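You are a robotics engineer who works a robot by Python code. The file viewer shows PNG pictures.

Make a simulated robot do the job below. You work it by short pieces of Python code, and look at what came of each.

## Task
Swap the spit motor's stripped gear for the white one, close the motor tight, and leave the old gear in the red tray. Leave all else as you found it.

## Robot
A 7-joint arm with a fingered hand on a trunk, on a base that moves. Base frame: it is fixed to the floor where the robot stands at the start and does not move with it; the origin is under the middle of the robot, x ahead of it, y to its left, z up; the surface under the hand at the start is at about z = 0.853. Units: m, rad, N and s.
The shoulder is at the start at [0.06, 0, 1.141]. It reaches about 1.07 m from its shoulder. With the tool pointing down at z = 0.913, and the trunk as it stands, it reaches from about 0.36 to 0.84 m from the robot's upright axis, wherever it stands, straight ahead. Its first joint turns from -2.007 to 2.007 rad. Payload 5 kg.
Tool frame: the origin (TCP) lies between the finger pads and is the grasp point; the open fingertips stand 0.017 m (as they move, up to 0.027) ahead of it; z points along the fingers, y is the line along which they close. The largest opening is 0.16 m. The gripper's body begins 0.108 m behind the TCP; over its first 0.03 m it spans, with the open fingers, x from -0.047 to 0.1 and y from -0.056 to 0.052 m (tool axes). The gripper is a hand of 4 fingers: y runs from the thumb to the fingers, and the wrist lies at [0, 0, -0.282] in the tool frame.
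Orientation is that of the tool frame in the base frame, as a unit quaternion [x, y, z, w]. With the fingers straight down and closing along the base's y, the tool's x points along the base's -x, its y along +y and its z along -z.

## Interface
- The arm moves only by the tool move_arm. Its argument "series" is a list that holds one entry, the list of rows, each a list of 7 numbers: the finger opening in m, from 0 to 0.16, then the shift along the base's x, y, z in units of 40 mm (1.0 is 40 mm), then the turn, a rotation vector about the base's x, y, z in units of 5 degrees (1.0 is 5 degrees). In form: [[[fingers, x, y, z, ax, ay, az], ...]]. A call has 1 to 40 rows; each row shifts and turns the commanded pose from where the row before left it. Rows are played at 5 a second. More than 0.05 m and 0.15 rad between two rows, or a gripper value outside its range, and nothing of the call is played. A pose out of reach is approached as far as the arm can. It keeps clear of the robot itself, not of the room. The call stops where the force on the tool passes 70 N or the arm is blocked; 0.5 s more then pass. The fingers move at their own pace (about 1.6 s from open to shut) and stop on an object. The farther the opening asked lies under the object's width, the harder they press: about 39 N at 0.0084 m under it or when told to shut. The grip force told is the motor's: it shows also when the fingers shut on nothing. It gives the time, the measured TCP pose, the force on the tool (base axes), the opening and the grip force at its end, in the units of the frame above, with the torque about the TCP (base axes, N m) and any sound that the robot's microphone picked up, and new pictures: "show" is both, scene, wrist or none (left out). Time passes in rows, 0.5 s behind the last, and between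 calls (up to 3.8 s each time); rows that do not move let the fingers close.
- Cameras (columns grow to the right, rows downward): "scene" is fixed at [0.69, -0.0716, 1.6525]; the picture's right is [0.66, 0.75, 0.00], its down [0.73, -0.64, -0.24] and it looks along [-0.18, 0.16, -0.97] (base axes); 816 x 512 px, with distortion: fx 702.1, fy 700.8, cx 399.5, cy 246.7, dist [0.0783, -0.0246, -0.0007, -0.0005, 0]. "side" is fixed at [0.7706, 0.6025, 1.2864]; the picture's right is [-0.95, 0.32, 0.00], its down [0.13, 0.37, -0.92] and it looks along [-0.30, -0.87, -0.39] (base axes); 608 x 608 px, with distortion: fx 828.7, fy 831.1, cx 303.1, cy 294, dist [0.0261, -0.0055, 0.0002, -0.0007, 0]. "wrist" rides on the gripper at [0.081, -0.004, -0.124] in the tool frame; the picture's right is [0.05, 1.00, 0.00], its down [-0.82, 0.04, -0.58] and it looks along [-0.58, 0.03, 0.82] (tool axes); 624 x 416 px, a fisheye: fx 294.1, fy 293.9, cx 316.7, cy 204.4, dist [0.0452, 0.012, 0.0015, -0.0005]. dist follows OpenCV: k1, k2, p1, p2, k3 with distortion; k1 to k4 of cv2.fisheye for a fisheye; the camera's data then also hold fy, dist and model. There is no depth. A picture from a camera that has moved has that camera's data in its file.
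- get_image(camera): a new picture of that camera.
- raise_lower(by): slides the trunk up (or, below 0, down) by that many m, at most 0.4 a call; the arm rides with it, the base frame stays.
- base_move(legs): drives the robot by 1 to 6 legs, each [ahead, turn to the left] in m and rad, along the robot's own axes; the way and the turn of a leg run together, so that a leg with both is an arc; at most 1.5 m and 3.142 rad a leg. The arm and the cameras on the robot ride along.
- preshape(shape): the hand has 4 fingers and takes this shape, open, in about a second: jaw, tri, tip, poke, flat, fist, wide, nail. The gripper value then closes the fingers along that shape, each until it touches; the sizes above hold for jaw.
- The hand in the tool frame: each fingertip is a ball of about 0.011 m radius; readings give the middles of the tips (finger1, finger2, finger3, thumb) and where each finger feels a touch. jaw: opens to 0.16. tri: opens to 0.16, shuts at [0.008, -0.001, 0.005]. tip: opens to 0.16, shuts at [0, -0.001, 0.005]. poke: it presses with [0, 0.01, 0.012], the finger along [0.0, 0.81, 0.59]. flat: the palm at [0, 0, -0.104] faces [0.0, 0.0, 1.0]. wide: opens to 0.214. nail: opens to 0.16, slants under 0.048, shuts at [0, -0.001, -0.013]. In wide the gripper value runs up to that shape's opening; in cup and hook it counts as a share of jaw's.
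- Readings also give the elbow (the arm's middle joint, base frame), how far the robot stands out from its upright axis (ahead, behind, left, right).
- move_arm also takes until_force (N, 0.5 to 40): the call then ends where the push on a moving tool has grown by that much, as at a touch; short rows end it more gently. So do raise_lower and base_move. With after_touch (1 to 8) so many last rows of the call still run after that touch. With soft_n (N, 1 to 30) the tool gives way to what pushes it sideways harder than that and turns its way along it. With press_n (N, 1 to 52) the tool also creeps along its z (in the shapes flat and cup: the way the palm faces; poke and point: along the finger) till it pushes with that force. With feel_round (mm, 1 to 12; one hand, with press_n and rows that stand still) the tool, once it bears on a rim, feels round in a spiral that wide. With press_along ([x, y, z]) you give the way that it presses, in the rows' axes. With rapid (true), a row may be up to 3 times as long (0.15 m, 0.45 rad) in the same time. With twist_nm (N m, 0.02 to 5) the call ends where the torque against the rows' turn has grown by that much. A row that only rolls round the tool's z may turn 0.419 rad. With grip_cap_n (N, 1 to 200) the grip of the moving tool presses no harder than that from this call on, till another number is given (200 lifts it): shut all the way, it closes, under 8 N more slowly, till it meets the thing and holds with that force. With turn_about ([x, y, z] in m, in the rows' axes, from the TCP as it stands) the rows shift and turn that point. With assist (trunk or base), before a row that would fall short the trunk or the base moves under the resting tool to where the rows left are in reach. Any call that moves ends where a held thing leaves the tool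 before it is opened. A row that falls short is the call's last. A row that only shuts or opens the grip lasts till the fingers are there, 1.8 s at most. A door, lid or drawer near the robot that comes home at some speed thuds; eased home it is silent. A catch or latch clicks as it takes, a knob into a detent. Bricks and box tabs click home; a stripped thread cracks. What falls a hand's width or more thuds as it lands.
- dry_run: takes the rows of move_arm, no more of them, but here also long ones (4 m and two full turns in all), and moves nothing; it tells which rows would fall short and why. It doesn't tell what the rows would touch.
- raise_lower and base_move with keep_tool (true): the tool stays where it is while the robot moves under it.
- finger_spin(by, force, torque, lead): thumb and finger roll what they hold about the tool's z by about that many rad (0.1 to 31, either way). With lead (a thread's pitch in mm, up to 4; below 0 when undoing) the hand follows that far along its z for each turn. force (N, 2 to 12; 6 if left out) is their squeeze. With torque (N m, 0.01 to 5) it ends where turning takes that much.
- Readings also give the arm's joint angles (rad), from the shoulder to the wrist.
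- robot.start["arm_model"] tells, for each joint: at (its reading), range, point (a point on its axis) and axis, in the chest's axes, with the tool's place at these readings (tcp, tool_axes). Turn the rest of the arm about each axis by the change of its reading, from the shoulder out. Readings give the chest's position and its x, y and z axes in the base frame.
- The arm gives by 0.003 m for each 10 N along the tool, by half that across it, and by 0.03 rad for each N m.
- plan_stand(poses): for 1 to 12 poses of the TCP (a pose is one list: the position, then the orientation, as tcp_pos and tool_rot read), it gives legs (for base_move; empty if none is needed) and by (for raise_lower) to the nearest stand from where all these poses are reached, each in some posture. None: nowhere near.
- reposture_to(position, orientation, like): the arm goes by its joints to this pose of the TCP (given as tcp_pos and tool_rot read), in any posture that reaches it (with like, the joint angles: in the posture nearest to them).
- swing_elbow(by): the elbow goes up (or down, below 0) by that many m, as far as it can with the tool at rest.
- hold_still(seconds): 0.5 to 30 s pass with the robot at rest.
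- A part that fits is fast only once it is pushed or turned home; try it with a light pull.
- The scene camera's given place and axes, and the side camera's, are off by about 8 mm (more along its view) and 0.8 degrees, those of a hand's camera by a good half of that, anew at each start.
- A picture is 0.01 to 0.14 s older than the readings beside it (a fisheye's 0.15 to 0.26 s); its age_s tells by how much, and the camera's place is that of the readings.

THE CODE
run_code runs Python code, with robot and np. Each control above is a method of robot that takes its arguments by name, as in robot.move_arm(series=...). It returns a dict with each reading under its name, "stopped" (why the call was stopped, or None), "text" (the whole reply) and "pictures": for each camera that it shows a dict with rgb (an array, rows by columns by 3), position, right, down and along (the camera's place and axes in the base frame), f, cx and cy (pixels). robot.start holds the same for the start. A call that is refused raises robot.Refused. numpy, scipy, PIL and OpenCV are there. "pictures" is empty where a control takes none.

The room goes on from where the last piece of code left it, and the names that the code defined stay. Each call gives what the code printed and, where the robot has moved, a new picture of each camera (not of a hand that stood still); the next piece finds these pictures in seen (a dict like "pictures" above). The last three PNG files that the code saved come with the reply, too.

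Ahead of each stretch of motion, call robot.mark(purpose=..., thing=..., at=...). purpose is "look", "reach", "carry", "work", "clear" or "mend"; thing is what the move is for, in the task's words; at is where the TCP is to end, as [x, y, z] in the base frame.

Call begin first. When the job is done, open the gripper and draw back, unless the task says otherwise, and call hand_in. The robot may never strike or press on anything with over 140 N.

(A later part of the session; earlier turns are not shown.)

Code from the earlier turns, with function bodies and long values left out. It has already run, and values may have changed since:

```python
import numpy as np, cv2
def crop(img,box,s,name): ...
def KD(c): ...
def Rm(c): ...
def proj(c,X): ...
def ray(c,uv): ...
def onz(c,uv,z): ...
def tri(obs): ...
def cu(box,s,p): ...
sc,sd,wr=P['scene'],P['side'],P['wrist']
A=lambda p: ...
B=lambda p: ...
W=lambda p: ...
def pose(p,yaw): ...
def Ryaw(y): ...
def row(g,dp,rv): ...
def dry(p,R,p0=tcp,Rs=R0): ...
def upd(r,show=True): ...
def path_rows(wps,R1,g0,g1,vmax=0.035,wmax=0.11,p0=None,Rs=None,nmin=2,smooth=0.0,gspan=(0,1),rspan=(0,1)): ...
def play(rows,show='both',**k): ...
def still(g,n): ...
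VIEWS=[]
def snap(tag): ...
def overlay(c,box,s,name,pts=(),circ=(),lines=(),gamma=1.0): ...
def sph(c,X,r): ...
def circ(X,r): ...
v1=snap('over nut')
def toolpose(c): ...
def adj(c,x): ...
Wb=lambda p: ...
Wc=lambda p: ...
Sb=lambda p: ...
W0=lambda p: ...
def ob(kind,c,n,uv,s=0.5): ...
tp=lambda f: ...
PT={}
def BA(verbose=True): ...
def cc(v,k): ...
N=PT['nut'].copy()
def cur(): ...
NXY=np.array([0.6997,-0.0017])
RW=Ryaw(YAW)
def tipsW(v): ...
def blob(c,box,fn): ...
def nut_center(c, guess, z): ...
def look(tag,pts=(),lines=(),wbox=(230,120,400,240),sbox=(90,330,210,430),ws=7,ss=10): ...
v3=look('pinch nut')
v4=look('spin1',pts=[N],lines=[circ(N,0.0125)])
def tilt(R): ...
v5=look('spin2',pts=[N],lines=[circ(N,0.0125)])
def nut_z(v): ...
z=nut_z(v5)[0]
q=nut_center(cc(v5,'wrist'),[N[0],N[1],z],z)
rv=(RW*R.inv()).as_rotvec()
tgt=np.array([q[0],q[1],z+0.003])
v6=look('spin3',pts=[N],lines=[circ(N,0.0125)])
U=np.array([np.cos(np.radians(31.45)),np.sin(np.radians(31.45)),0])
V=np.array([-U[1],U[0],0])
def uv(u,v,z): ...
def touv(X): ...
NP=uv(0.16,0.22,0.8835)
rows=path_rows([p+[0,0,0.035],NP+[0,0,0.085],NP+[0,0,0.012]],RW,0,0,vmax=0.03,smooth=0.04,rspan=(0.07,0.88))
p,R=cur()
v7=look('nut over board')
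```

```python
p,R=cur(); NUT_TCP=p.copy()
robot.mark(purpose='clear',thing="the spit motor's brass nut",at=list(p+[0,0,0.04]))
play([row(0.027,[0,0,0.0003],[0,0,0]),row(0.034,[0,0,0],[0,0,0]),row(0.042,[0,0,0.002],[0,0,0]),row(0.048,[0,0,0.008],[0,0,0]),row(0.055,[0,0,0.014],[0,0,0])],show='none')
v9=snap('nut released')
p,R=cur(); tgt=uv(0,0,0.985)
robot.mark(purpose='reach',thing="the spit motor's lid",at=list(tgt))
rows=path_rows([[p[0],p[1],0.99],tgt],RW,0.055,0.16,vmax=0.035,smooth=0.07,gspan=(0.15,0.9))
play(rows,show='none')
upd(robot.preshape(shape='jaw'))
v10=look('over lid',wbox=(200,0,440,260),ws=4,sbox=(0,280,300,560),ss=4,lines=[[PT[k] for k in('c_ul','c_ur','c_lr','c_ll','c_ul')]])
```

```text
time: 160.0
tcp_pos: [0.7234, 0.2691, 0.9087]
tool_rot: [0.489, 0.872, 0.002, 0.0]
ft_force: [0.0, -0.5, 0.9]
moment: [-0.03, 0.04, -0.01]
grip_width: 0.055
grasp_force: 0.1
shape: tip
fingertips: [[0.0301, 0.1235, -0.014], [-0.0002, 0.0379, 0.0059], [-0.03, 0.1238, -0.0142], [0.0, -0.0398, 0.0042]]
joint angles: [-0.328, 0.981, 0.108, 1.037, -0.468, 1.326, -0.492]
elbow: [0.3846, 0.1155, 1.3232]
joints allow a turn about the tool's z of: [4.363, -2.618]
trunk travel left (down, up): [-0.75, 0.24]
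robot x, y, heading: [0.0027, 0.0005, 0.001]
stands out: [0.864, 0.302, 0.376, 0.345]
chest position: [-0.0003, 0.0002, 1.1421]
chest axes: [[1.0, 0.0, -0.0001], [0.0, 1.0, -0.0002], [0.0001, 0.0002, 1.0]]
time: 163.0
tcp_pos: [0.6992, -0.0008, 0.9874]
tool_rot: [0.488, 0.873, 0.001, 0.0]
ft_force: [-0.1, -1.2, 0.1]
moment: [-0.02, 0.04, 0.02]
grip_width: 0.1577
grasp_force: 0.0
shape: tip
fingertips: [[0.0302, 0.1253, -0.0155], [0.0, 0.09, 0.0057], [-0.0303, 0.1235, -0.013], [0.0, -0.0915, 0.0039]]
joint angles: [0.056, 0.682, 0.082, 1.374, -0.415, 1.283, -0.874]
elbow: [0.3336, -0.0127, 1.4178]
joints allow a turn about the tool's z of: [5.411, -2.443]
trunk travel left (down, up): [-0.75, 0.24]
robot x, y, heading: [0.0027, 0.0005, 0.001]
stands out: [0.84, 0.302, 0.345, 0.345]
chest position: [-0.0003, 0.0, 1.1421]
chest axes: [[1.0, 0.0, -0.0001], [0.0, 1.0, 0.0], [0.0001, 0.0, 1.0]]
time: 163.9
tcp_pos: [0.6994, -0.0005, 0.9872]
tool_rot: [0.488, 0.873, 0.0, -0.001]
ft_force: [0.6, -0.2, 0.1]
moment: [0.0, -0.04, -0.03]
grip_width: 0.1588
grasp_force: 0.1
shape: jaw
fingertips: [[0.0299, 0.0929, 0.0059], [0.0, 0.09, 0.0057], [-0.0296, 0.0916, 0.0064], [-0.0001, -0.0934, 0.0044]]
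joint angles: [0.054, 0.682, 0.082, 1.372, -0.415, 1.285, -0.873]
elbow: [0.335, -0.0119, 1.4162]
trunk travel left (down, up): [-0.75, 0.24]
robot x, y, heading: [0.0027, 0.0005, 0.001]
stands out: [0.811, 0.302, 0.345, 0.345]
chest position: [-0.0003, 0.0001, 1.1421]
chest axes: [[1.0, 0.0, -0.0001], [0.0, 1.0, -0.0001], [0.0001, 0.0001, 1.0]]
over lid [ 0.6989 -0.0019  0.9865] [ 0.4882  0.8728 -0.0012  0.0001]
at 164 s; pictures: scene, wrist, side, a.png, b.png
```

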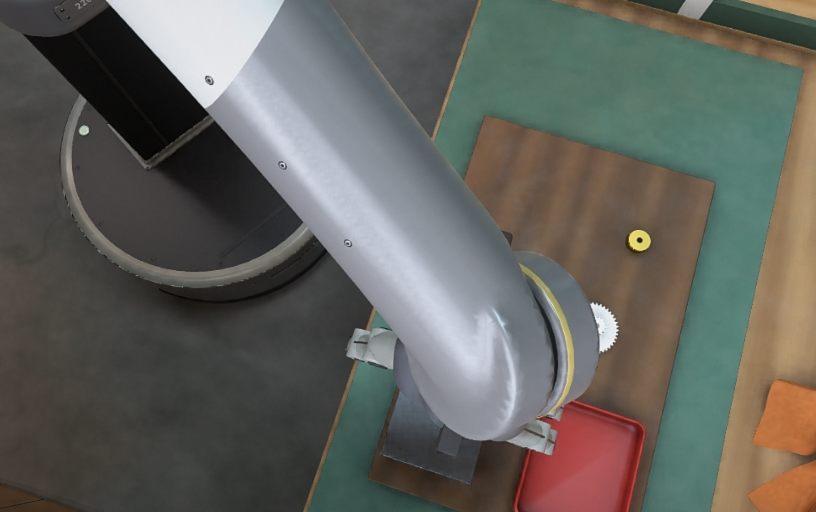

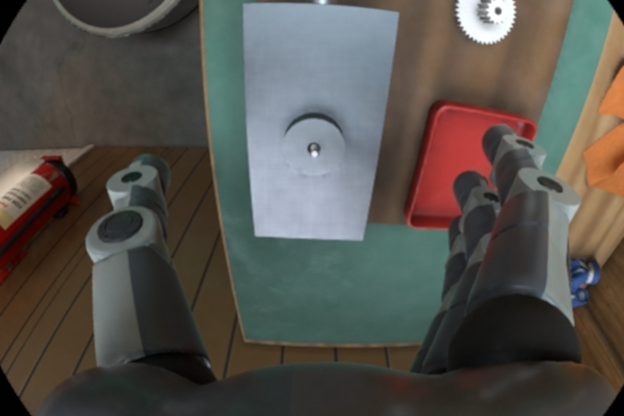

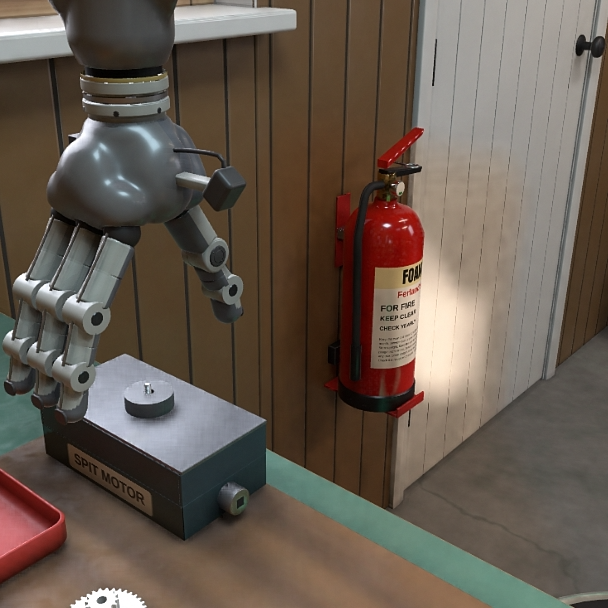

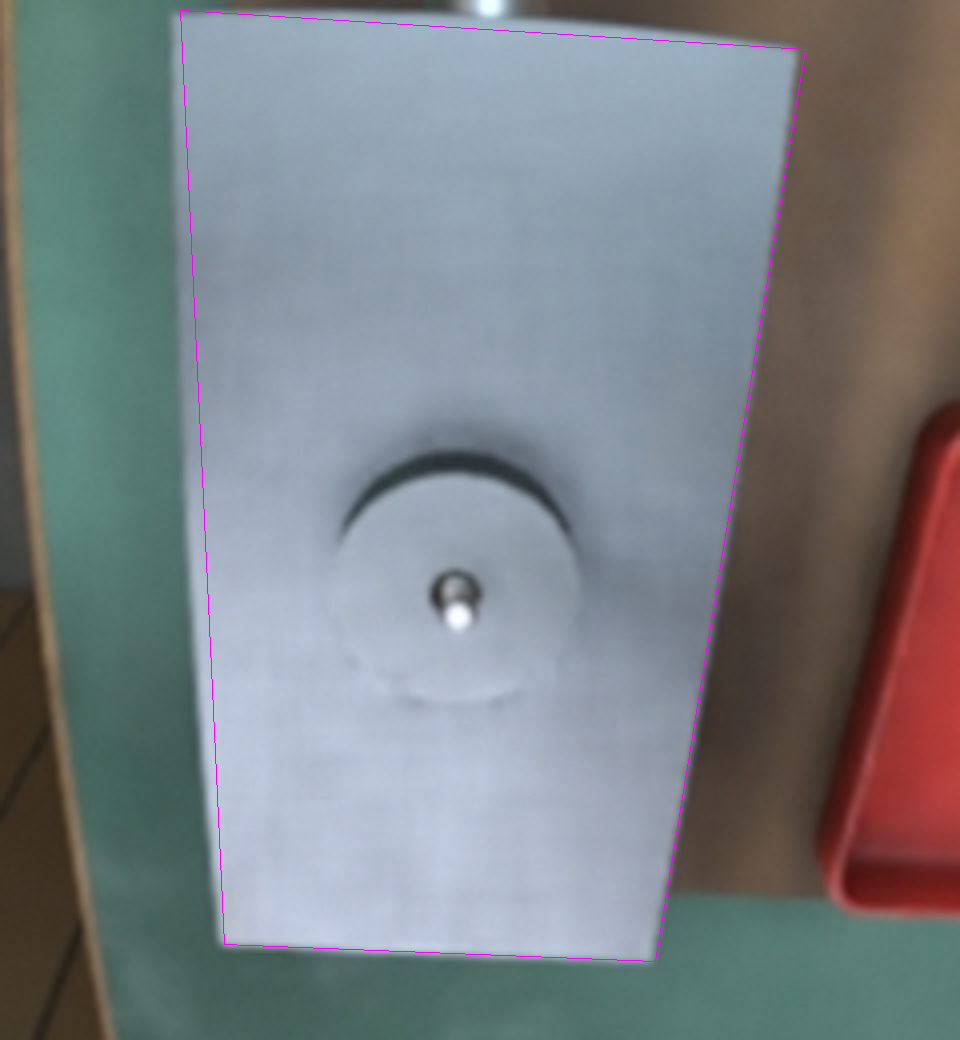

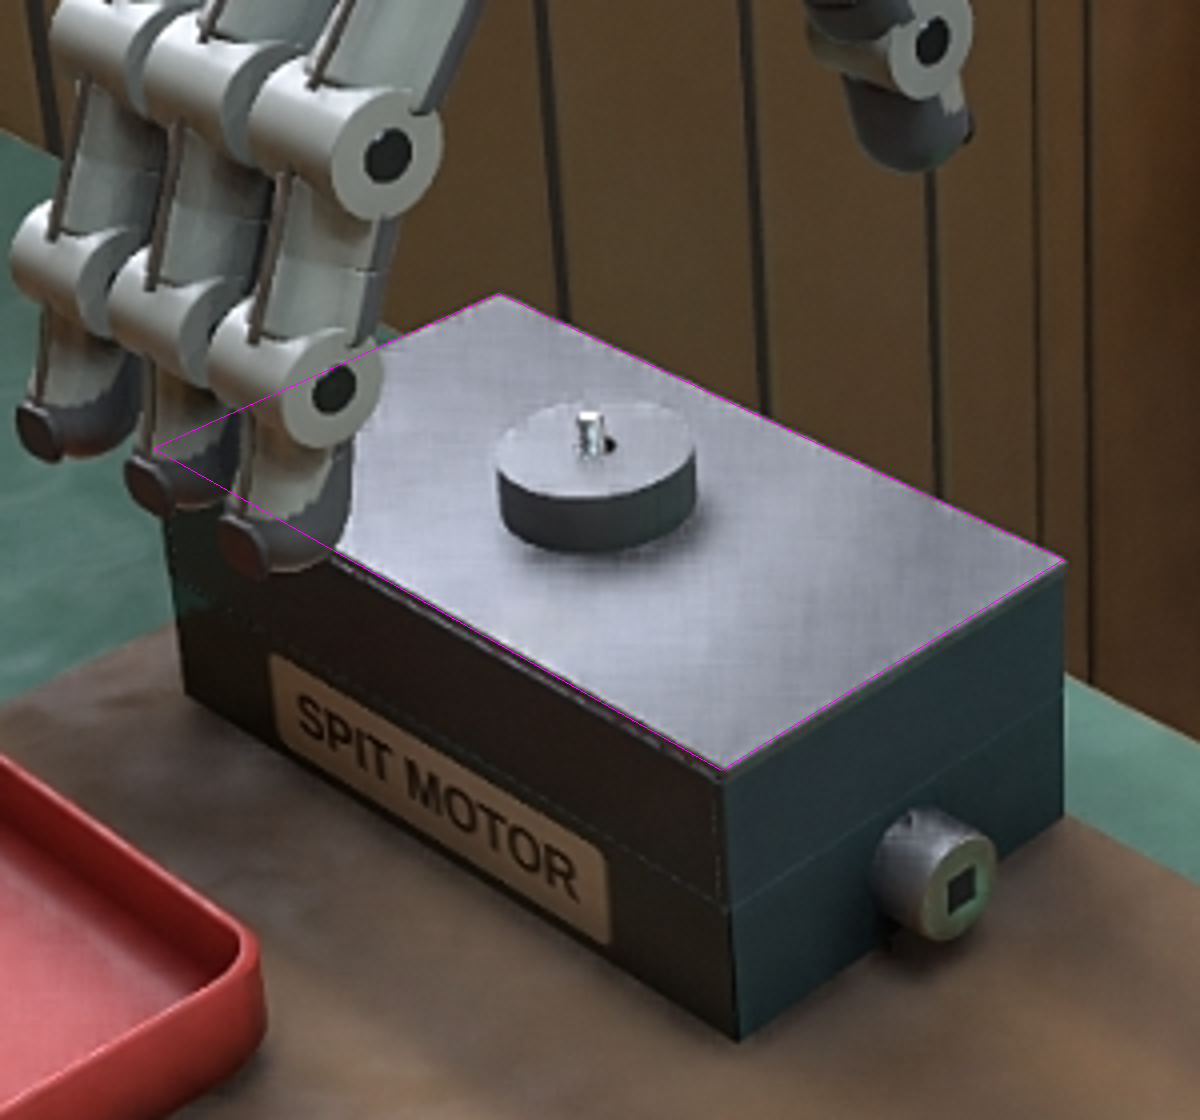

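```python
tgt=uv(0,0,0.9195)
robot.mark(purpose='reach',thing="the spit motor's lid",at=list(tgt))
rows=path_rows([tgt],RW,0.16,0.115,vmax=0.015,gspan=(0,0.7))
play(rows+[row(0.104,[0,0,0],[0,0,0])]+still(0.0,4),grip_cap_n=15,show='none')
v11=look('lid gripped',wbox=(130,0,500,330),ws=3,sbox=(0,280,300,560),ss=4)
```

```text
time: 168.0
tcp_pos: [0.7021, -0.002, 0.9186]
tool_rot: [0.492, 0.87, 0.002, 0.0]
ft_force: [1.1, 0.8, -0.1]
mean force: [0.94, 0.5, -0.03]
moment: [0.04, -0.07, -0.04]
grip_width: 0.0874
grasp_force: 14.9
shape: jaw
fingertips: [[0.0294, 0.054, 0.0065], [0.0001, 0.054, 0.0064], [-0.03, 0.0556, 0.0066], [-0.0004, -0.0564, 0.0037]]
touch: [[0.0297, 0.0454, 0.0068], [-0.0002, 0.0467, 0.0063], [-0.0295, 0.0453, 0.0064], [-0.0001, -0.0466, 0.0039]]
joint angles: [0.059, 0.766, 0.082, 1.415, -0.375, 1.127, -0.808]
elbow: [0.3569, -0.0141, 1.3883]
joints allow a turn about the tool's z of: [5.411, -2.443]
trunk travel left (down, up): [-0.75, 0.24]
robot x, y, heading: [0.0027, 0.0005, 0.001]
stands out: [0.8, 0.302, 0.345, 0.345]
chest position: [-0.0001, 0.0002, 1.1421]
chest axes: [[1.0, 0.0, -0.0003], [0.0, 1.0, -0.0001], [0.0003, 0.0001, 1.0]]
lid gripped [ 0.7006 -0.0012  0.9183] [ 0.4922  0.8705  0.0001 -0.0003]
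at 168 s; pictures: scene, wrist, side, a.png, b.png
```

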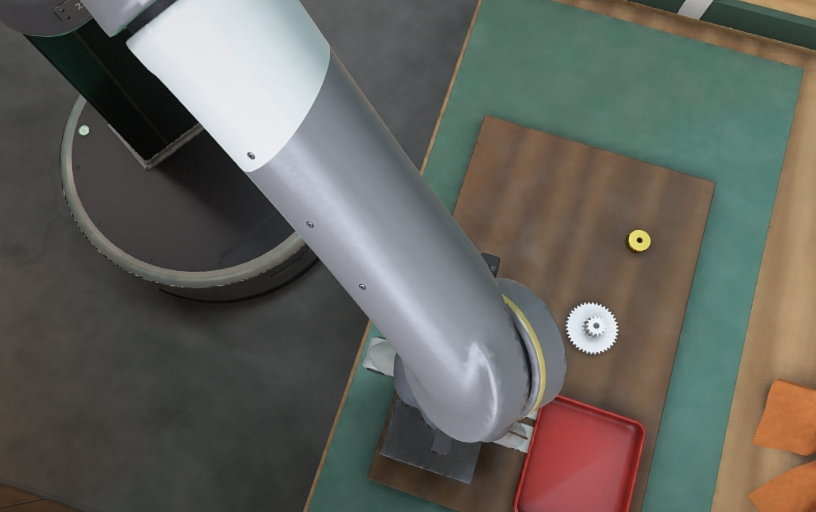

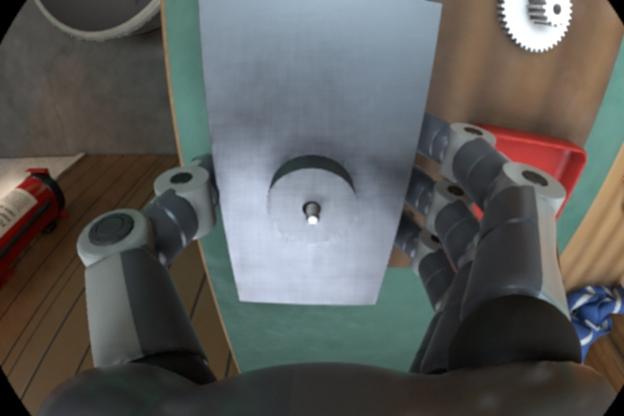

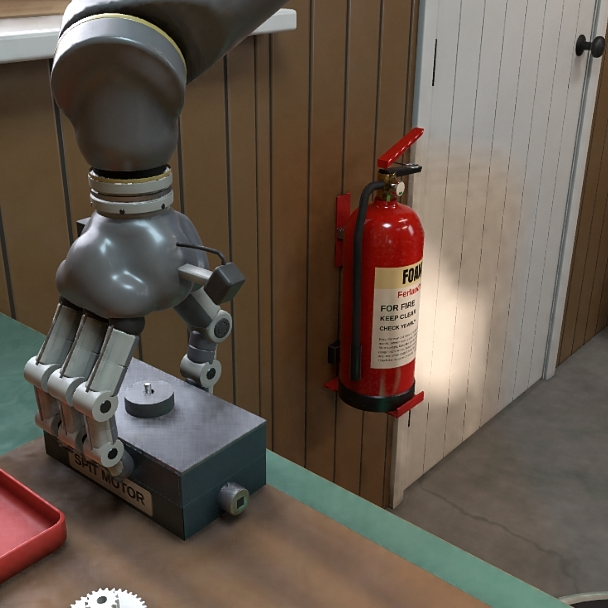

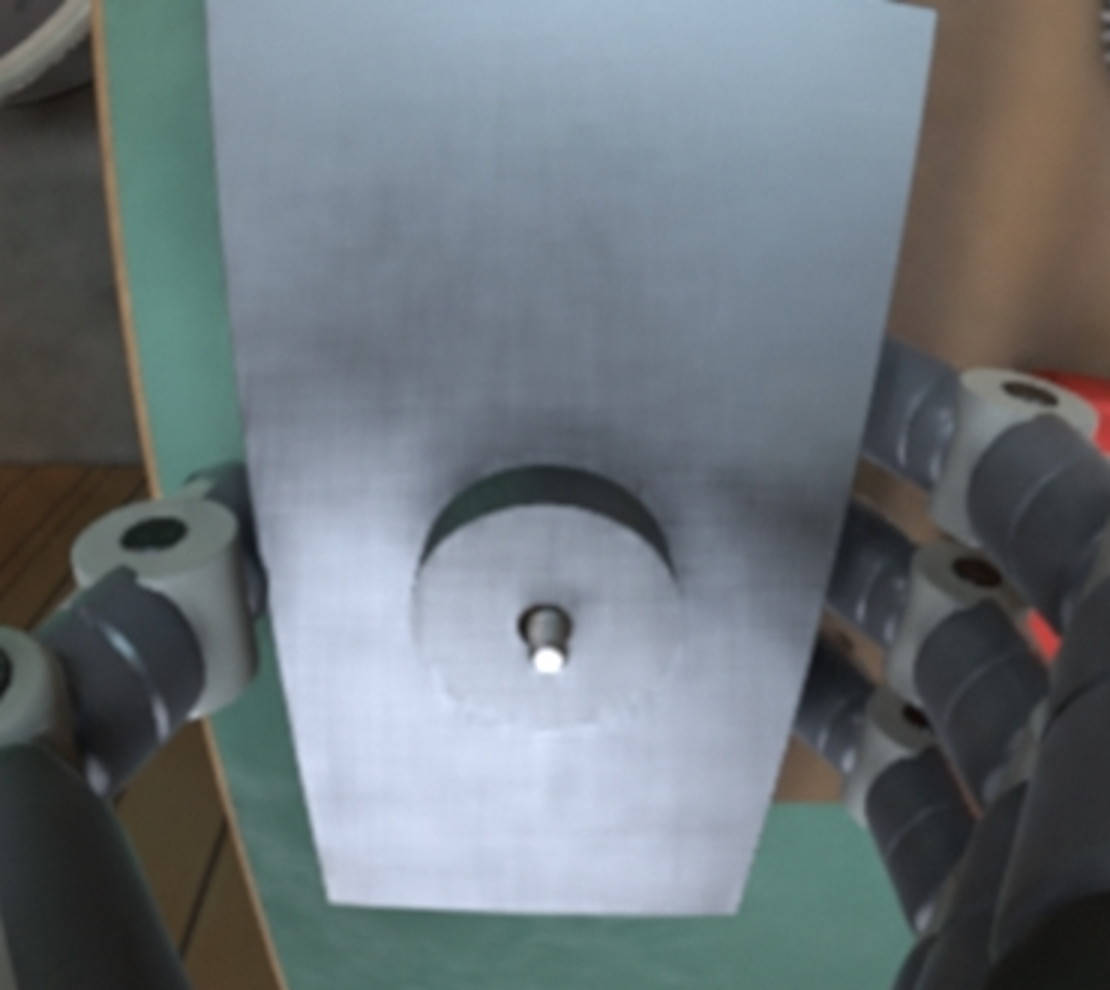

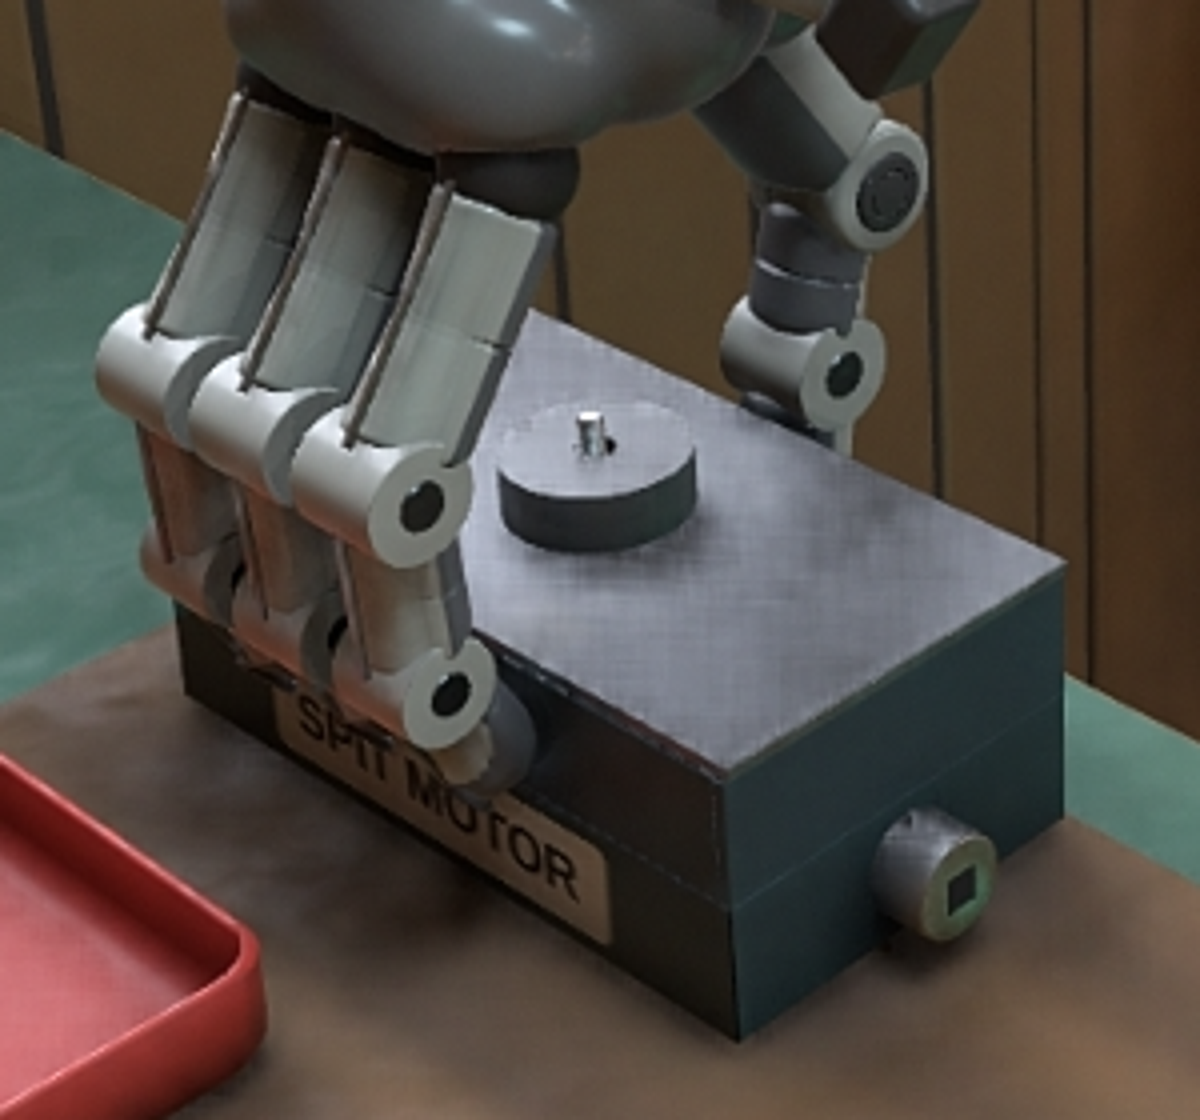

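```python
p,R=cur(); LID_SEAT=(p.copy(),R)
robot.mark(purpose='carry',thing="the spit motor's lid",at=list(p+[0,0,0.078]))
play([row(0,[0,0,dz],[0,0,0]) for dz in [0.002,0.003,0.004]+[0.005]*13+[0.004]]+still(0,2),until_force=9,grip_cap_n=15,show='none')
v12=look('lid lifted',wbox=(130,0,500,330),ws=3,sbox=(0,280,300,560),ss=4)
```

```text
time: 169.2
tcp_pos: [0.7015, -0.0029, 0.9213]
tool_rot: [0.492, 0.87, 0.0, 0.0]
ft_force: [2.2, 1.9, 1.1]
moment: [-0.02, 0.0, -0.05]
grip_width: 0.0873
grasp_force: 14.9
shape: jaw
fingertips: [[0.0304, 0.0539, 0.0062], [-0.0002, 0.0538, 0.0078], [-0.0297, 0.054, 0.0066], [-0.0004, -0.0564, 0.0037]]
touch: [[0.0309, 0.046, 0.0057], [0.0, 0.0462, 0.0074], [-0.0304, 0.0461, 0.0067], [0.0004, -0.0468, 0.004]]
joint angles: [0.058, 0.764, 0.082, 1.412, -0.377, 1.136, -0.81]
elbow: [0.3569, -0.0141, 1.3883]
joints allow a turn about the tool's z of: [5.411, -2.443]
trunk travel left (down, up): [-0.75, 0.24]
robot x, y, heading: [0.0027, 0.0005, 0.001]
stands out: [0.8, 0.302, 0.345, 0.345]
chest position: [-0.0004, 0.0002, 1.1423]
chest axes: [[1.0, 0.0001, -0.0001], [-0.0001, 1.0, -0.0002], [0.0001, 0.0002, 1.0]]
stopped in row 3: the force on the tool changed by as much as was asked; the commanded pose now lies on the row's line, as far along as the tool got
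lid lifted [ 0.7004 -0.0037  0.9204] [ 0.4922  0.8705 -0.0007  0.    ]
at 169 s; pictures: scene, wrist, side, a.png, b.png
```

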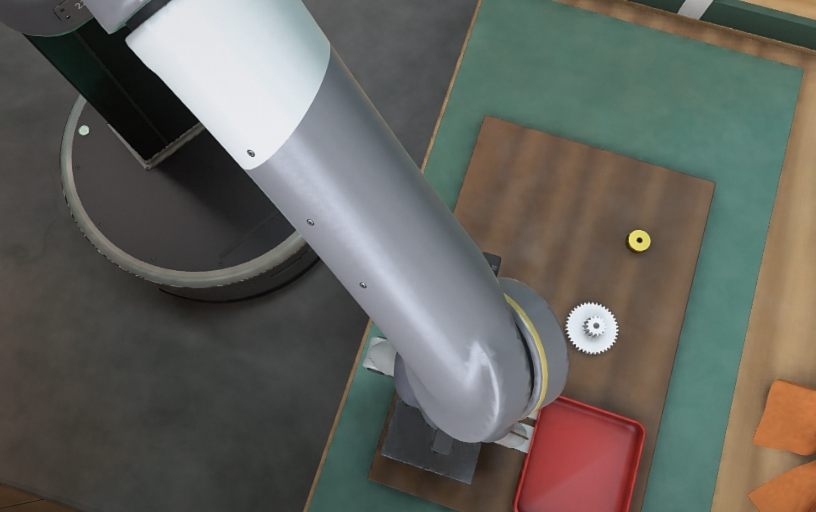

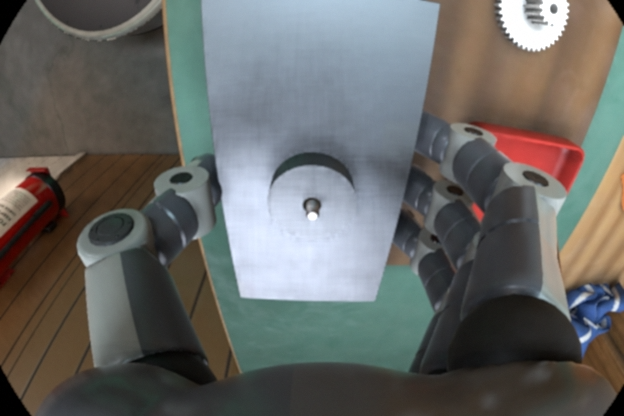

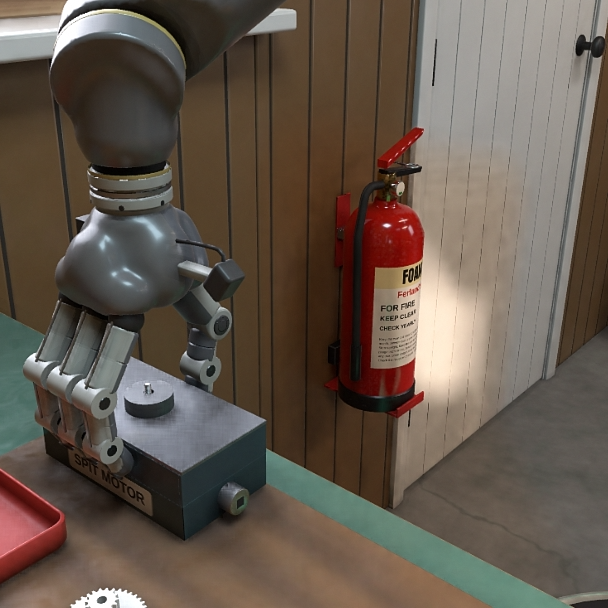

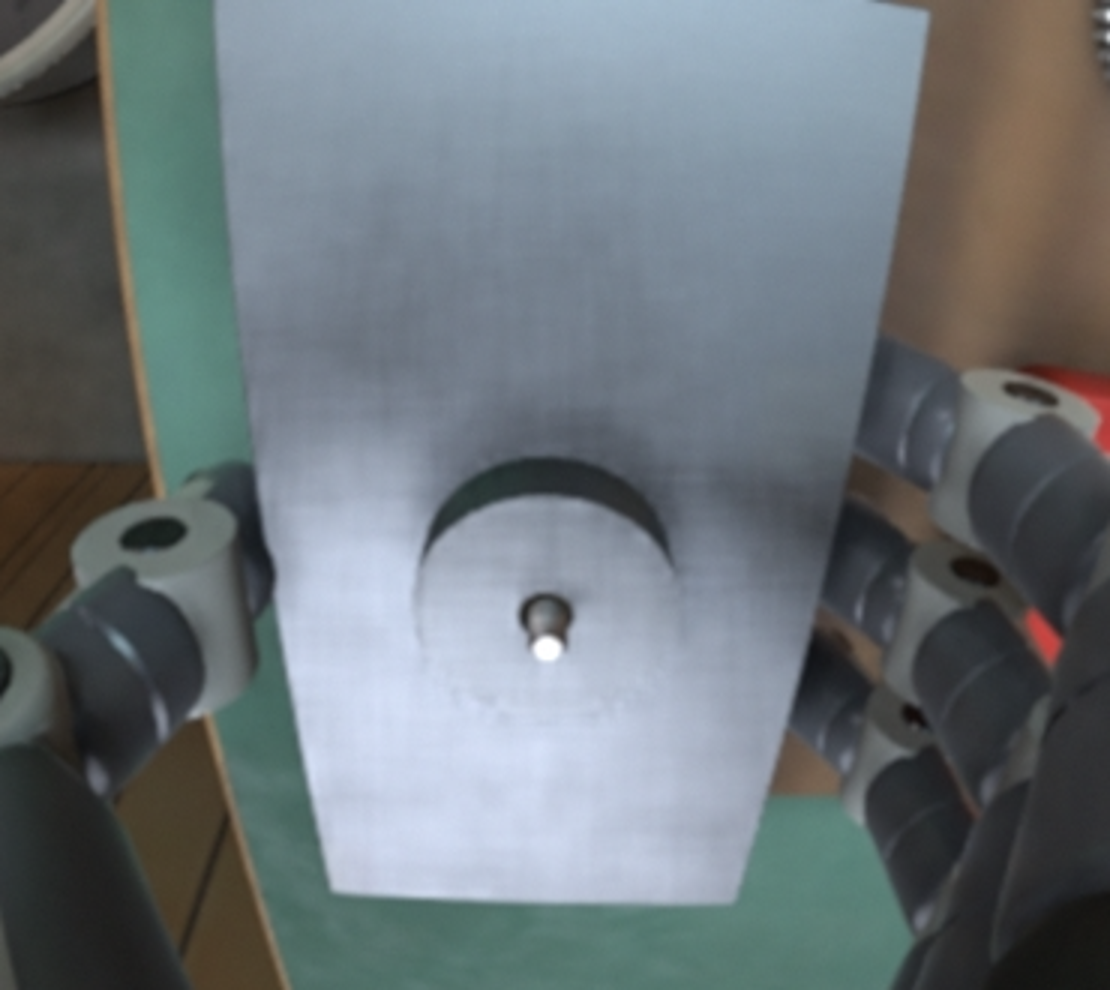

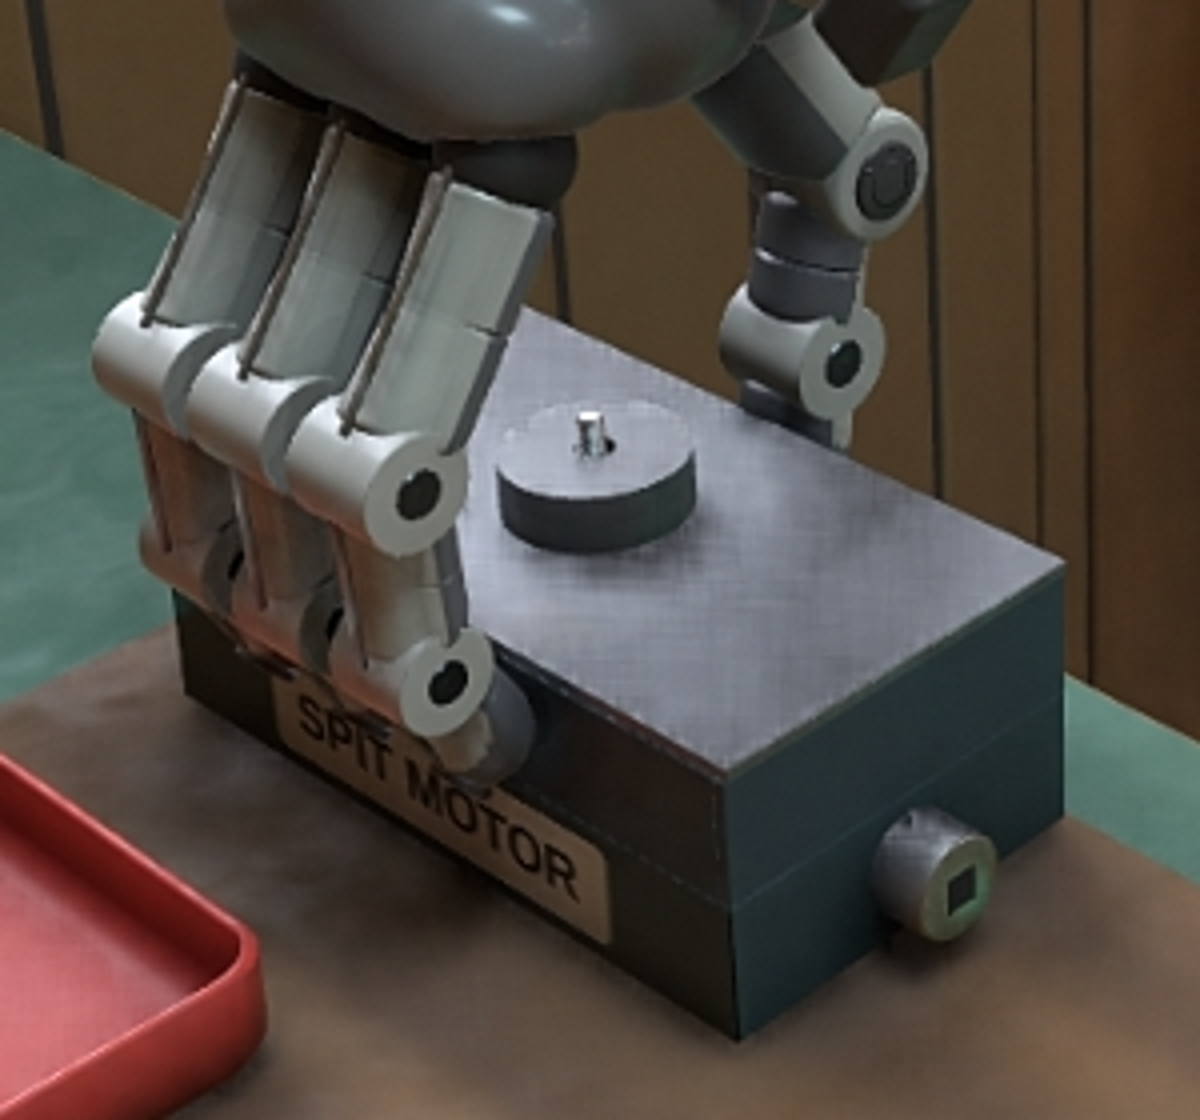

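```python
def shift(a,b,box):
    x0,y0,x1,y1=box
    A_=cv2.cvtColor(a[y0:y1,x0:x1],cv2.COLOR_RGB2GRAY).astype(np.float32); B_=cv2.cvtColor(b[y0:y1,x0:x1],cv2.COLOR_RGB2GRAY).astype(np.float32)
    w=np.eye(2,3,dtype=np.float32)
    try: _,w=cv2.findTransformECC(A_,B_,w,cv2.MOTION_TRANSLATION,(3,100,1e-5),None,3)
    except Exception as e: return None
    return w[:,2].round(2)
for v in (v10,v11,v12):
    print(v['tag'],[shift(sd['rgb'],v['side']['rgb'],b) for b in ((250,410,275,432),(168,460,196,482),(215,478,255,520),(330,370,420,420))])
overlay(cc(v12,'side'),(140,400,280,550),8,'a.png',gamma=0.55)
overlay(cc(v6,'wrist'),(150,0,480,270),4,'b.png',gamma=0.6)
overlay(cc(VIEWS[0],'side'),(30,380,200,550),7,'c.png',gamma=0.55)
```

```text
over lid [array([0.82, 0.1 ], dtype=float32), array([1.14, 0.09], dtype=float32), array([-0.13,  0.24], dtype=float32), array([ 0.03, -0.01], dtype=float32)]
lid gripped [array([0.8 , 0.16], dtype=float32), array([1.39, 0.31], dtype=float32), array([-0.07,  0.22], dtype=float32), array([ 0.02, -0.03], dtype=float32)]
lid lifted [array([0.61, 0.24], dtype=float32), array([1.26, 0.41], dtype=float32), array([-0.1 ,  0.25], dtype=float32), array([ 0.02, -0.02], dtype=float32)]
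at 169 s; pictures: a.png, b.png, c.png
```

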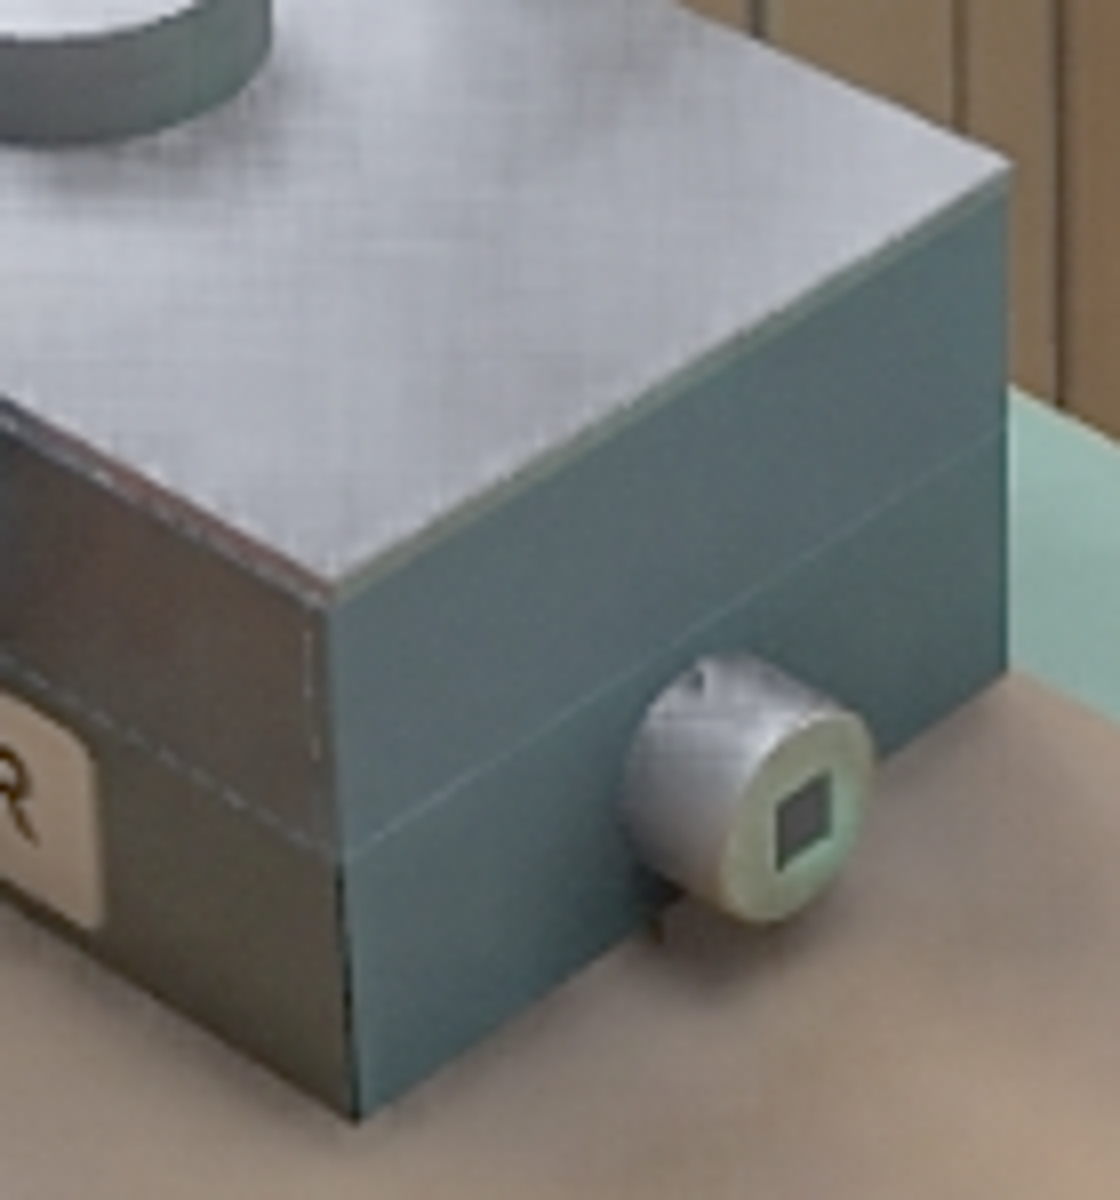

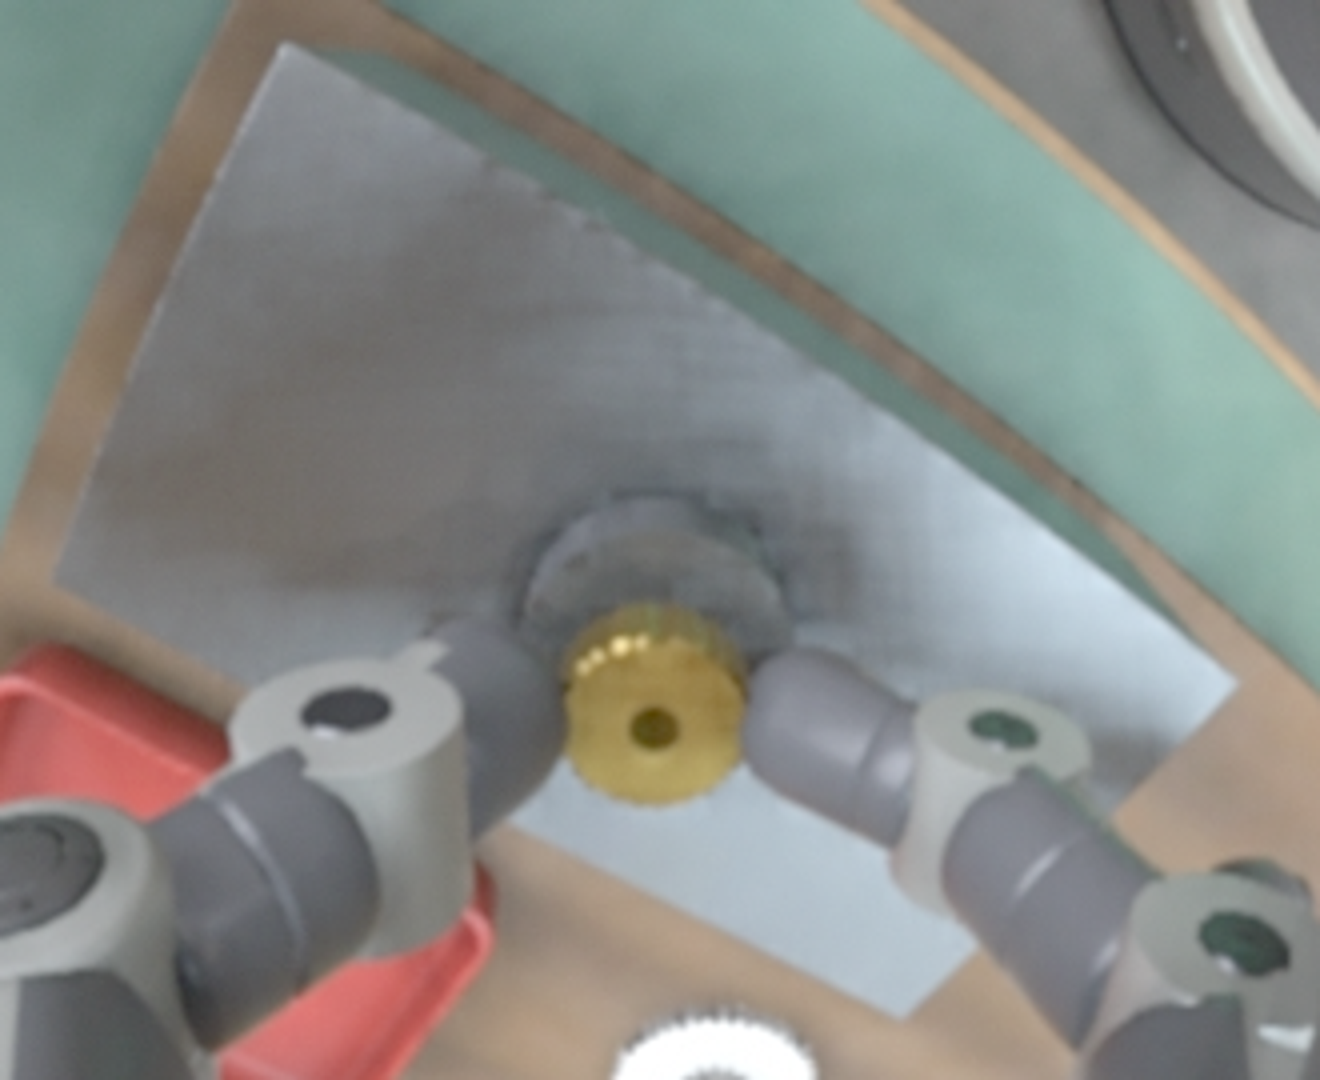

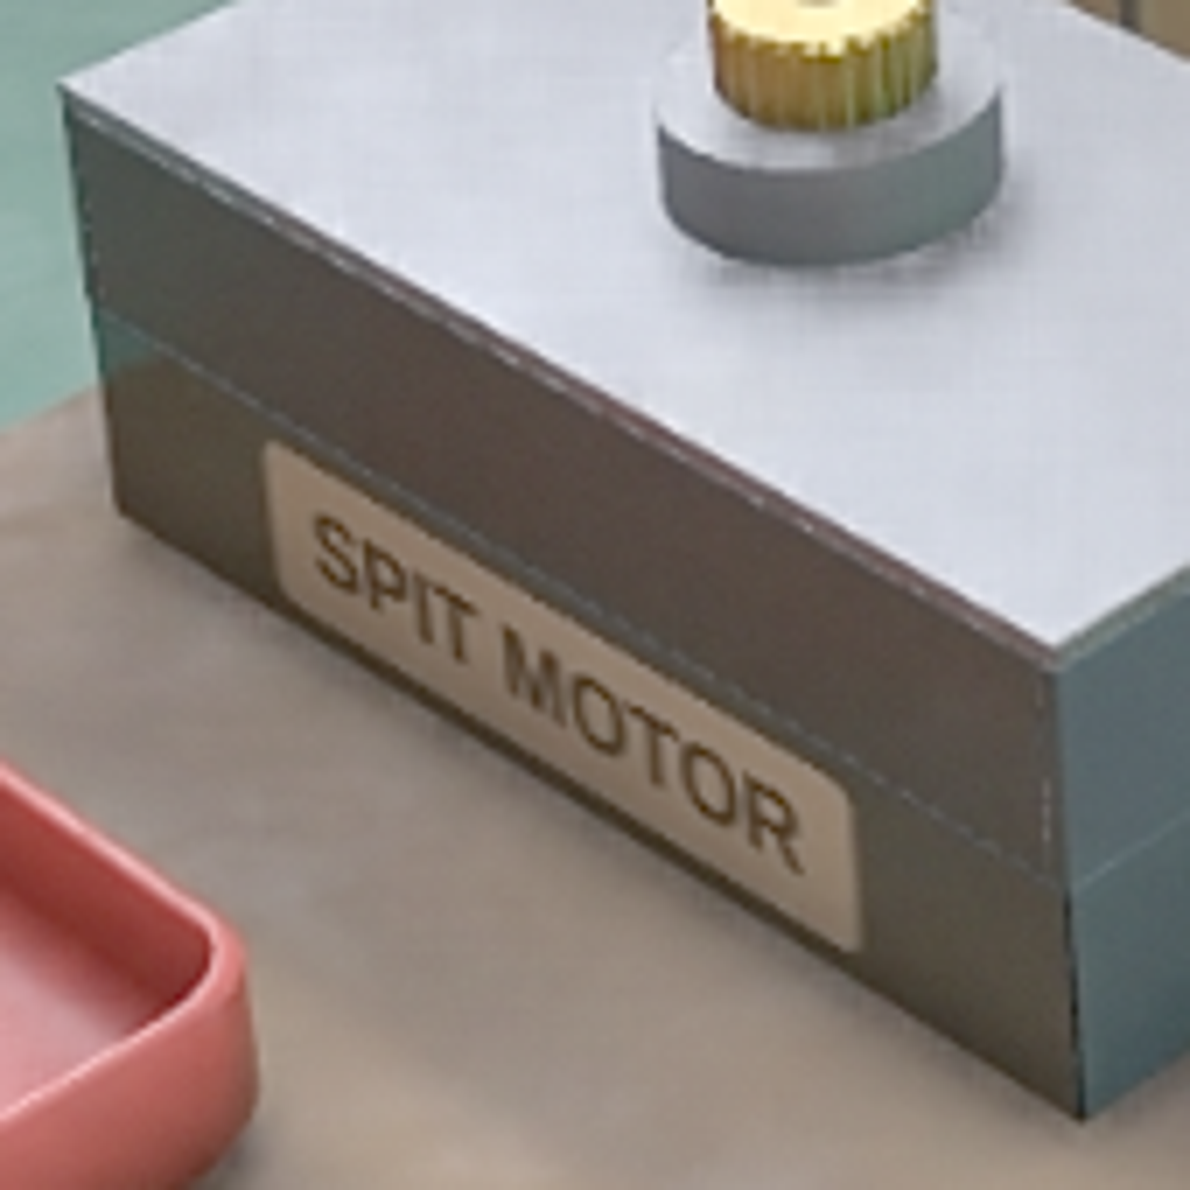

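```python
p,R=cur()
robot.mark(purpose='work',thing="the spit motor's lid",at=list(p+[0,0,0.012]))
play([row(0,U*0.0004,[0,0,0])]*2+[row(0,[0,0,0.0008],[0,0,0])]*8+[row(0,[0,0,0.0014],[0,0,0])]*4+still(0,3),until_force=20,grip_cap_n=32,show='none')
v13=look('lid pull',wbox=(130,0,500,330),ws=3,sbox=(0,280,300,560),ss=4)
```

```text
time: 172.8
tcp_pos: [0.7011, -0.0014, 0.9261]
tool_rot: [0.492, 0.871, -0.001, 0.0]
ft_force: [0.4, 0.1, -15.4]
mean force: [-0.35, 0.25, -15.46]
moment: [-0.02, -0.04, -0.01]
grip_width: 0.0853
grasp_force: 32.2
shape: jaw
fingertips: [[0.0303, 0.0537, 0.006], [0.0001, 0.0545, 0.0061], [-0.0289, 0.0535, 0.0062], [0.0002, -0.0551, 0.0038]]
touch: [[0.0304, 0.0459, 0.0057], [0.0, 0.0456, 0.0056], [-0.0296, 0.0467, 0.0055], [0.0001, -0.0455, 0.004]]
joint angles: [0.054, 0.756, 0.082, 1.412, -0.38, 1.147, -0.812]
elbow: [0.3548, -0.0118, 1.3926]
joints allow a turn about the tool's z of: [5.411, -2.443]
trunk travel left (down, up): [-0.75, 0.24]
robot x, y, heading: [0.0027, 0.0005, 0.001]
stands out: [0.8, 0.302, 0.345, 0.345]
chest position: [0.0011, 0.0002, 1.1407]
chest axes: [[1.0, 0.0, -0.0012], [0.0, 1.0, 0.0], [0.0012, 0.0, 1.0]]
lid pull [ 0.7015 -0.0016  0.9249] [ 0.4924  0.8703 -0.001  -0.0008]
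at 173 s; pictures: scene, wrist, side, a.png, b.png
```

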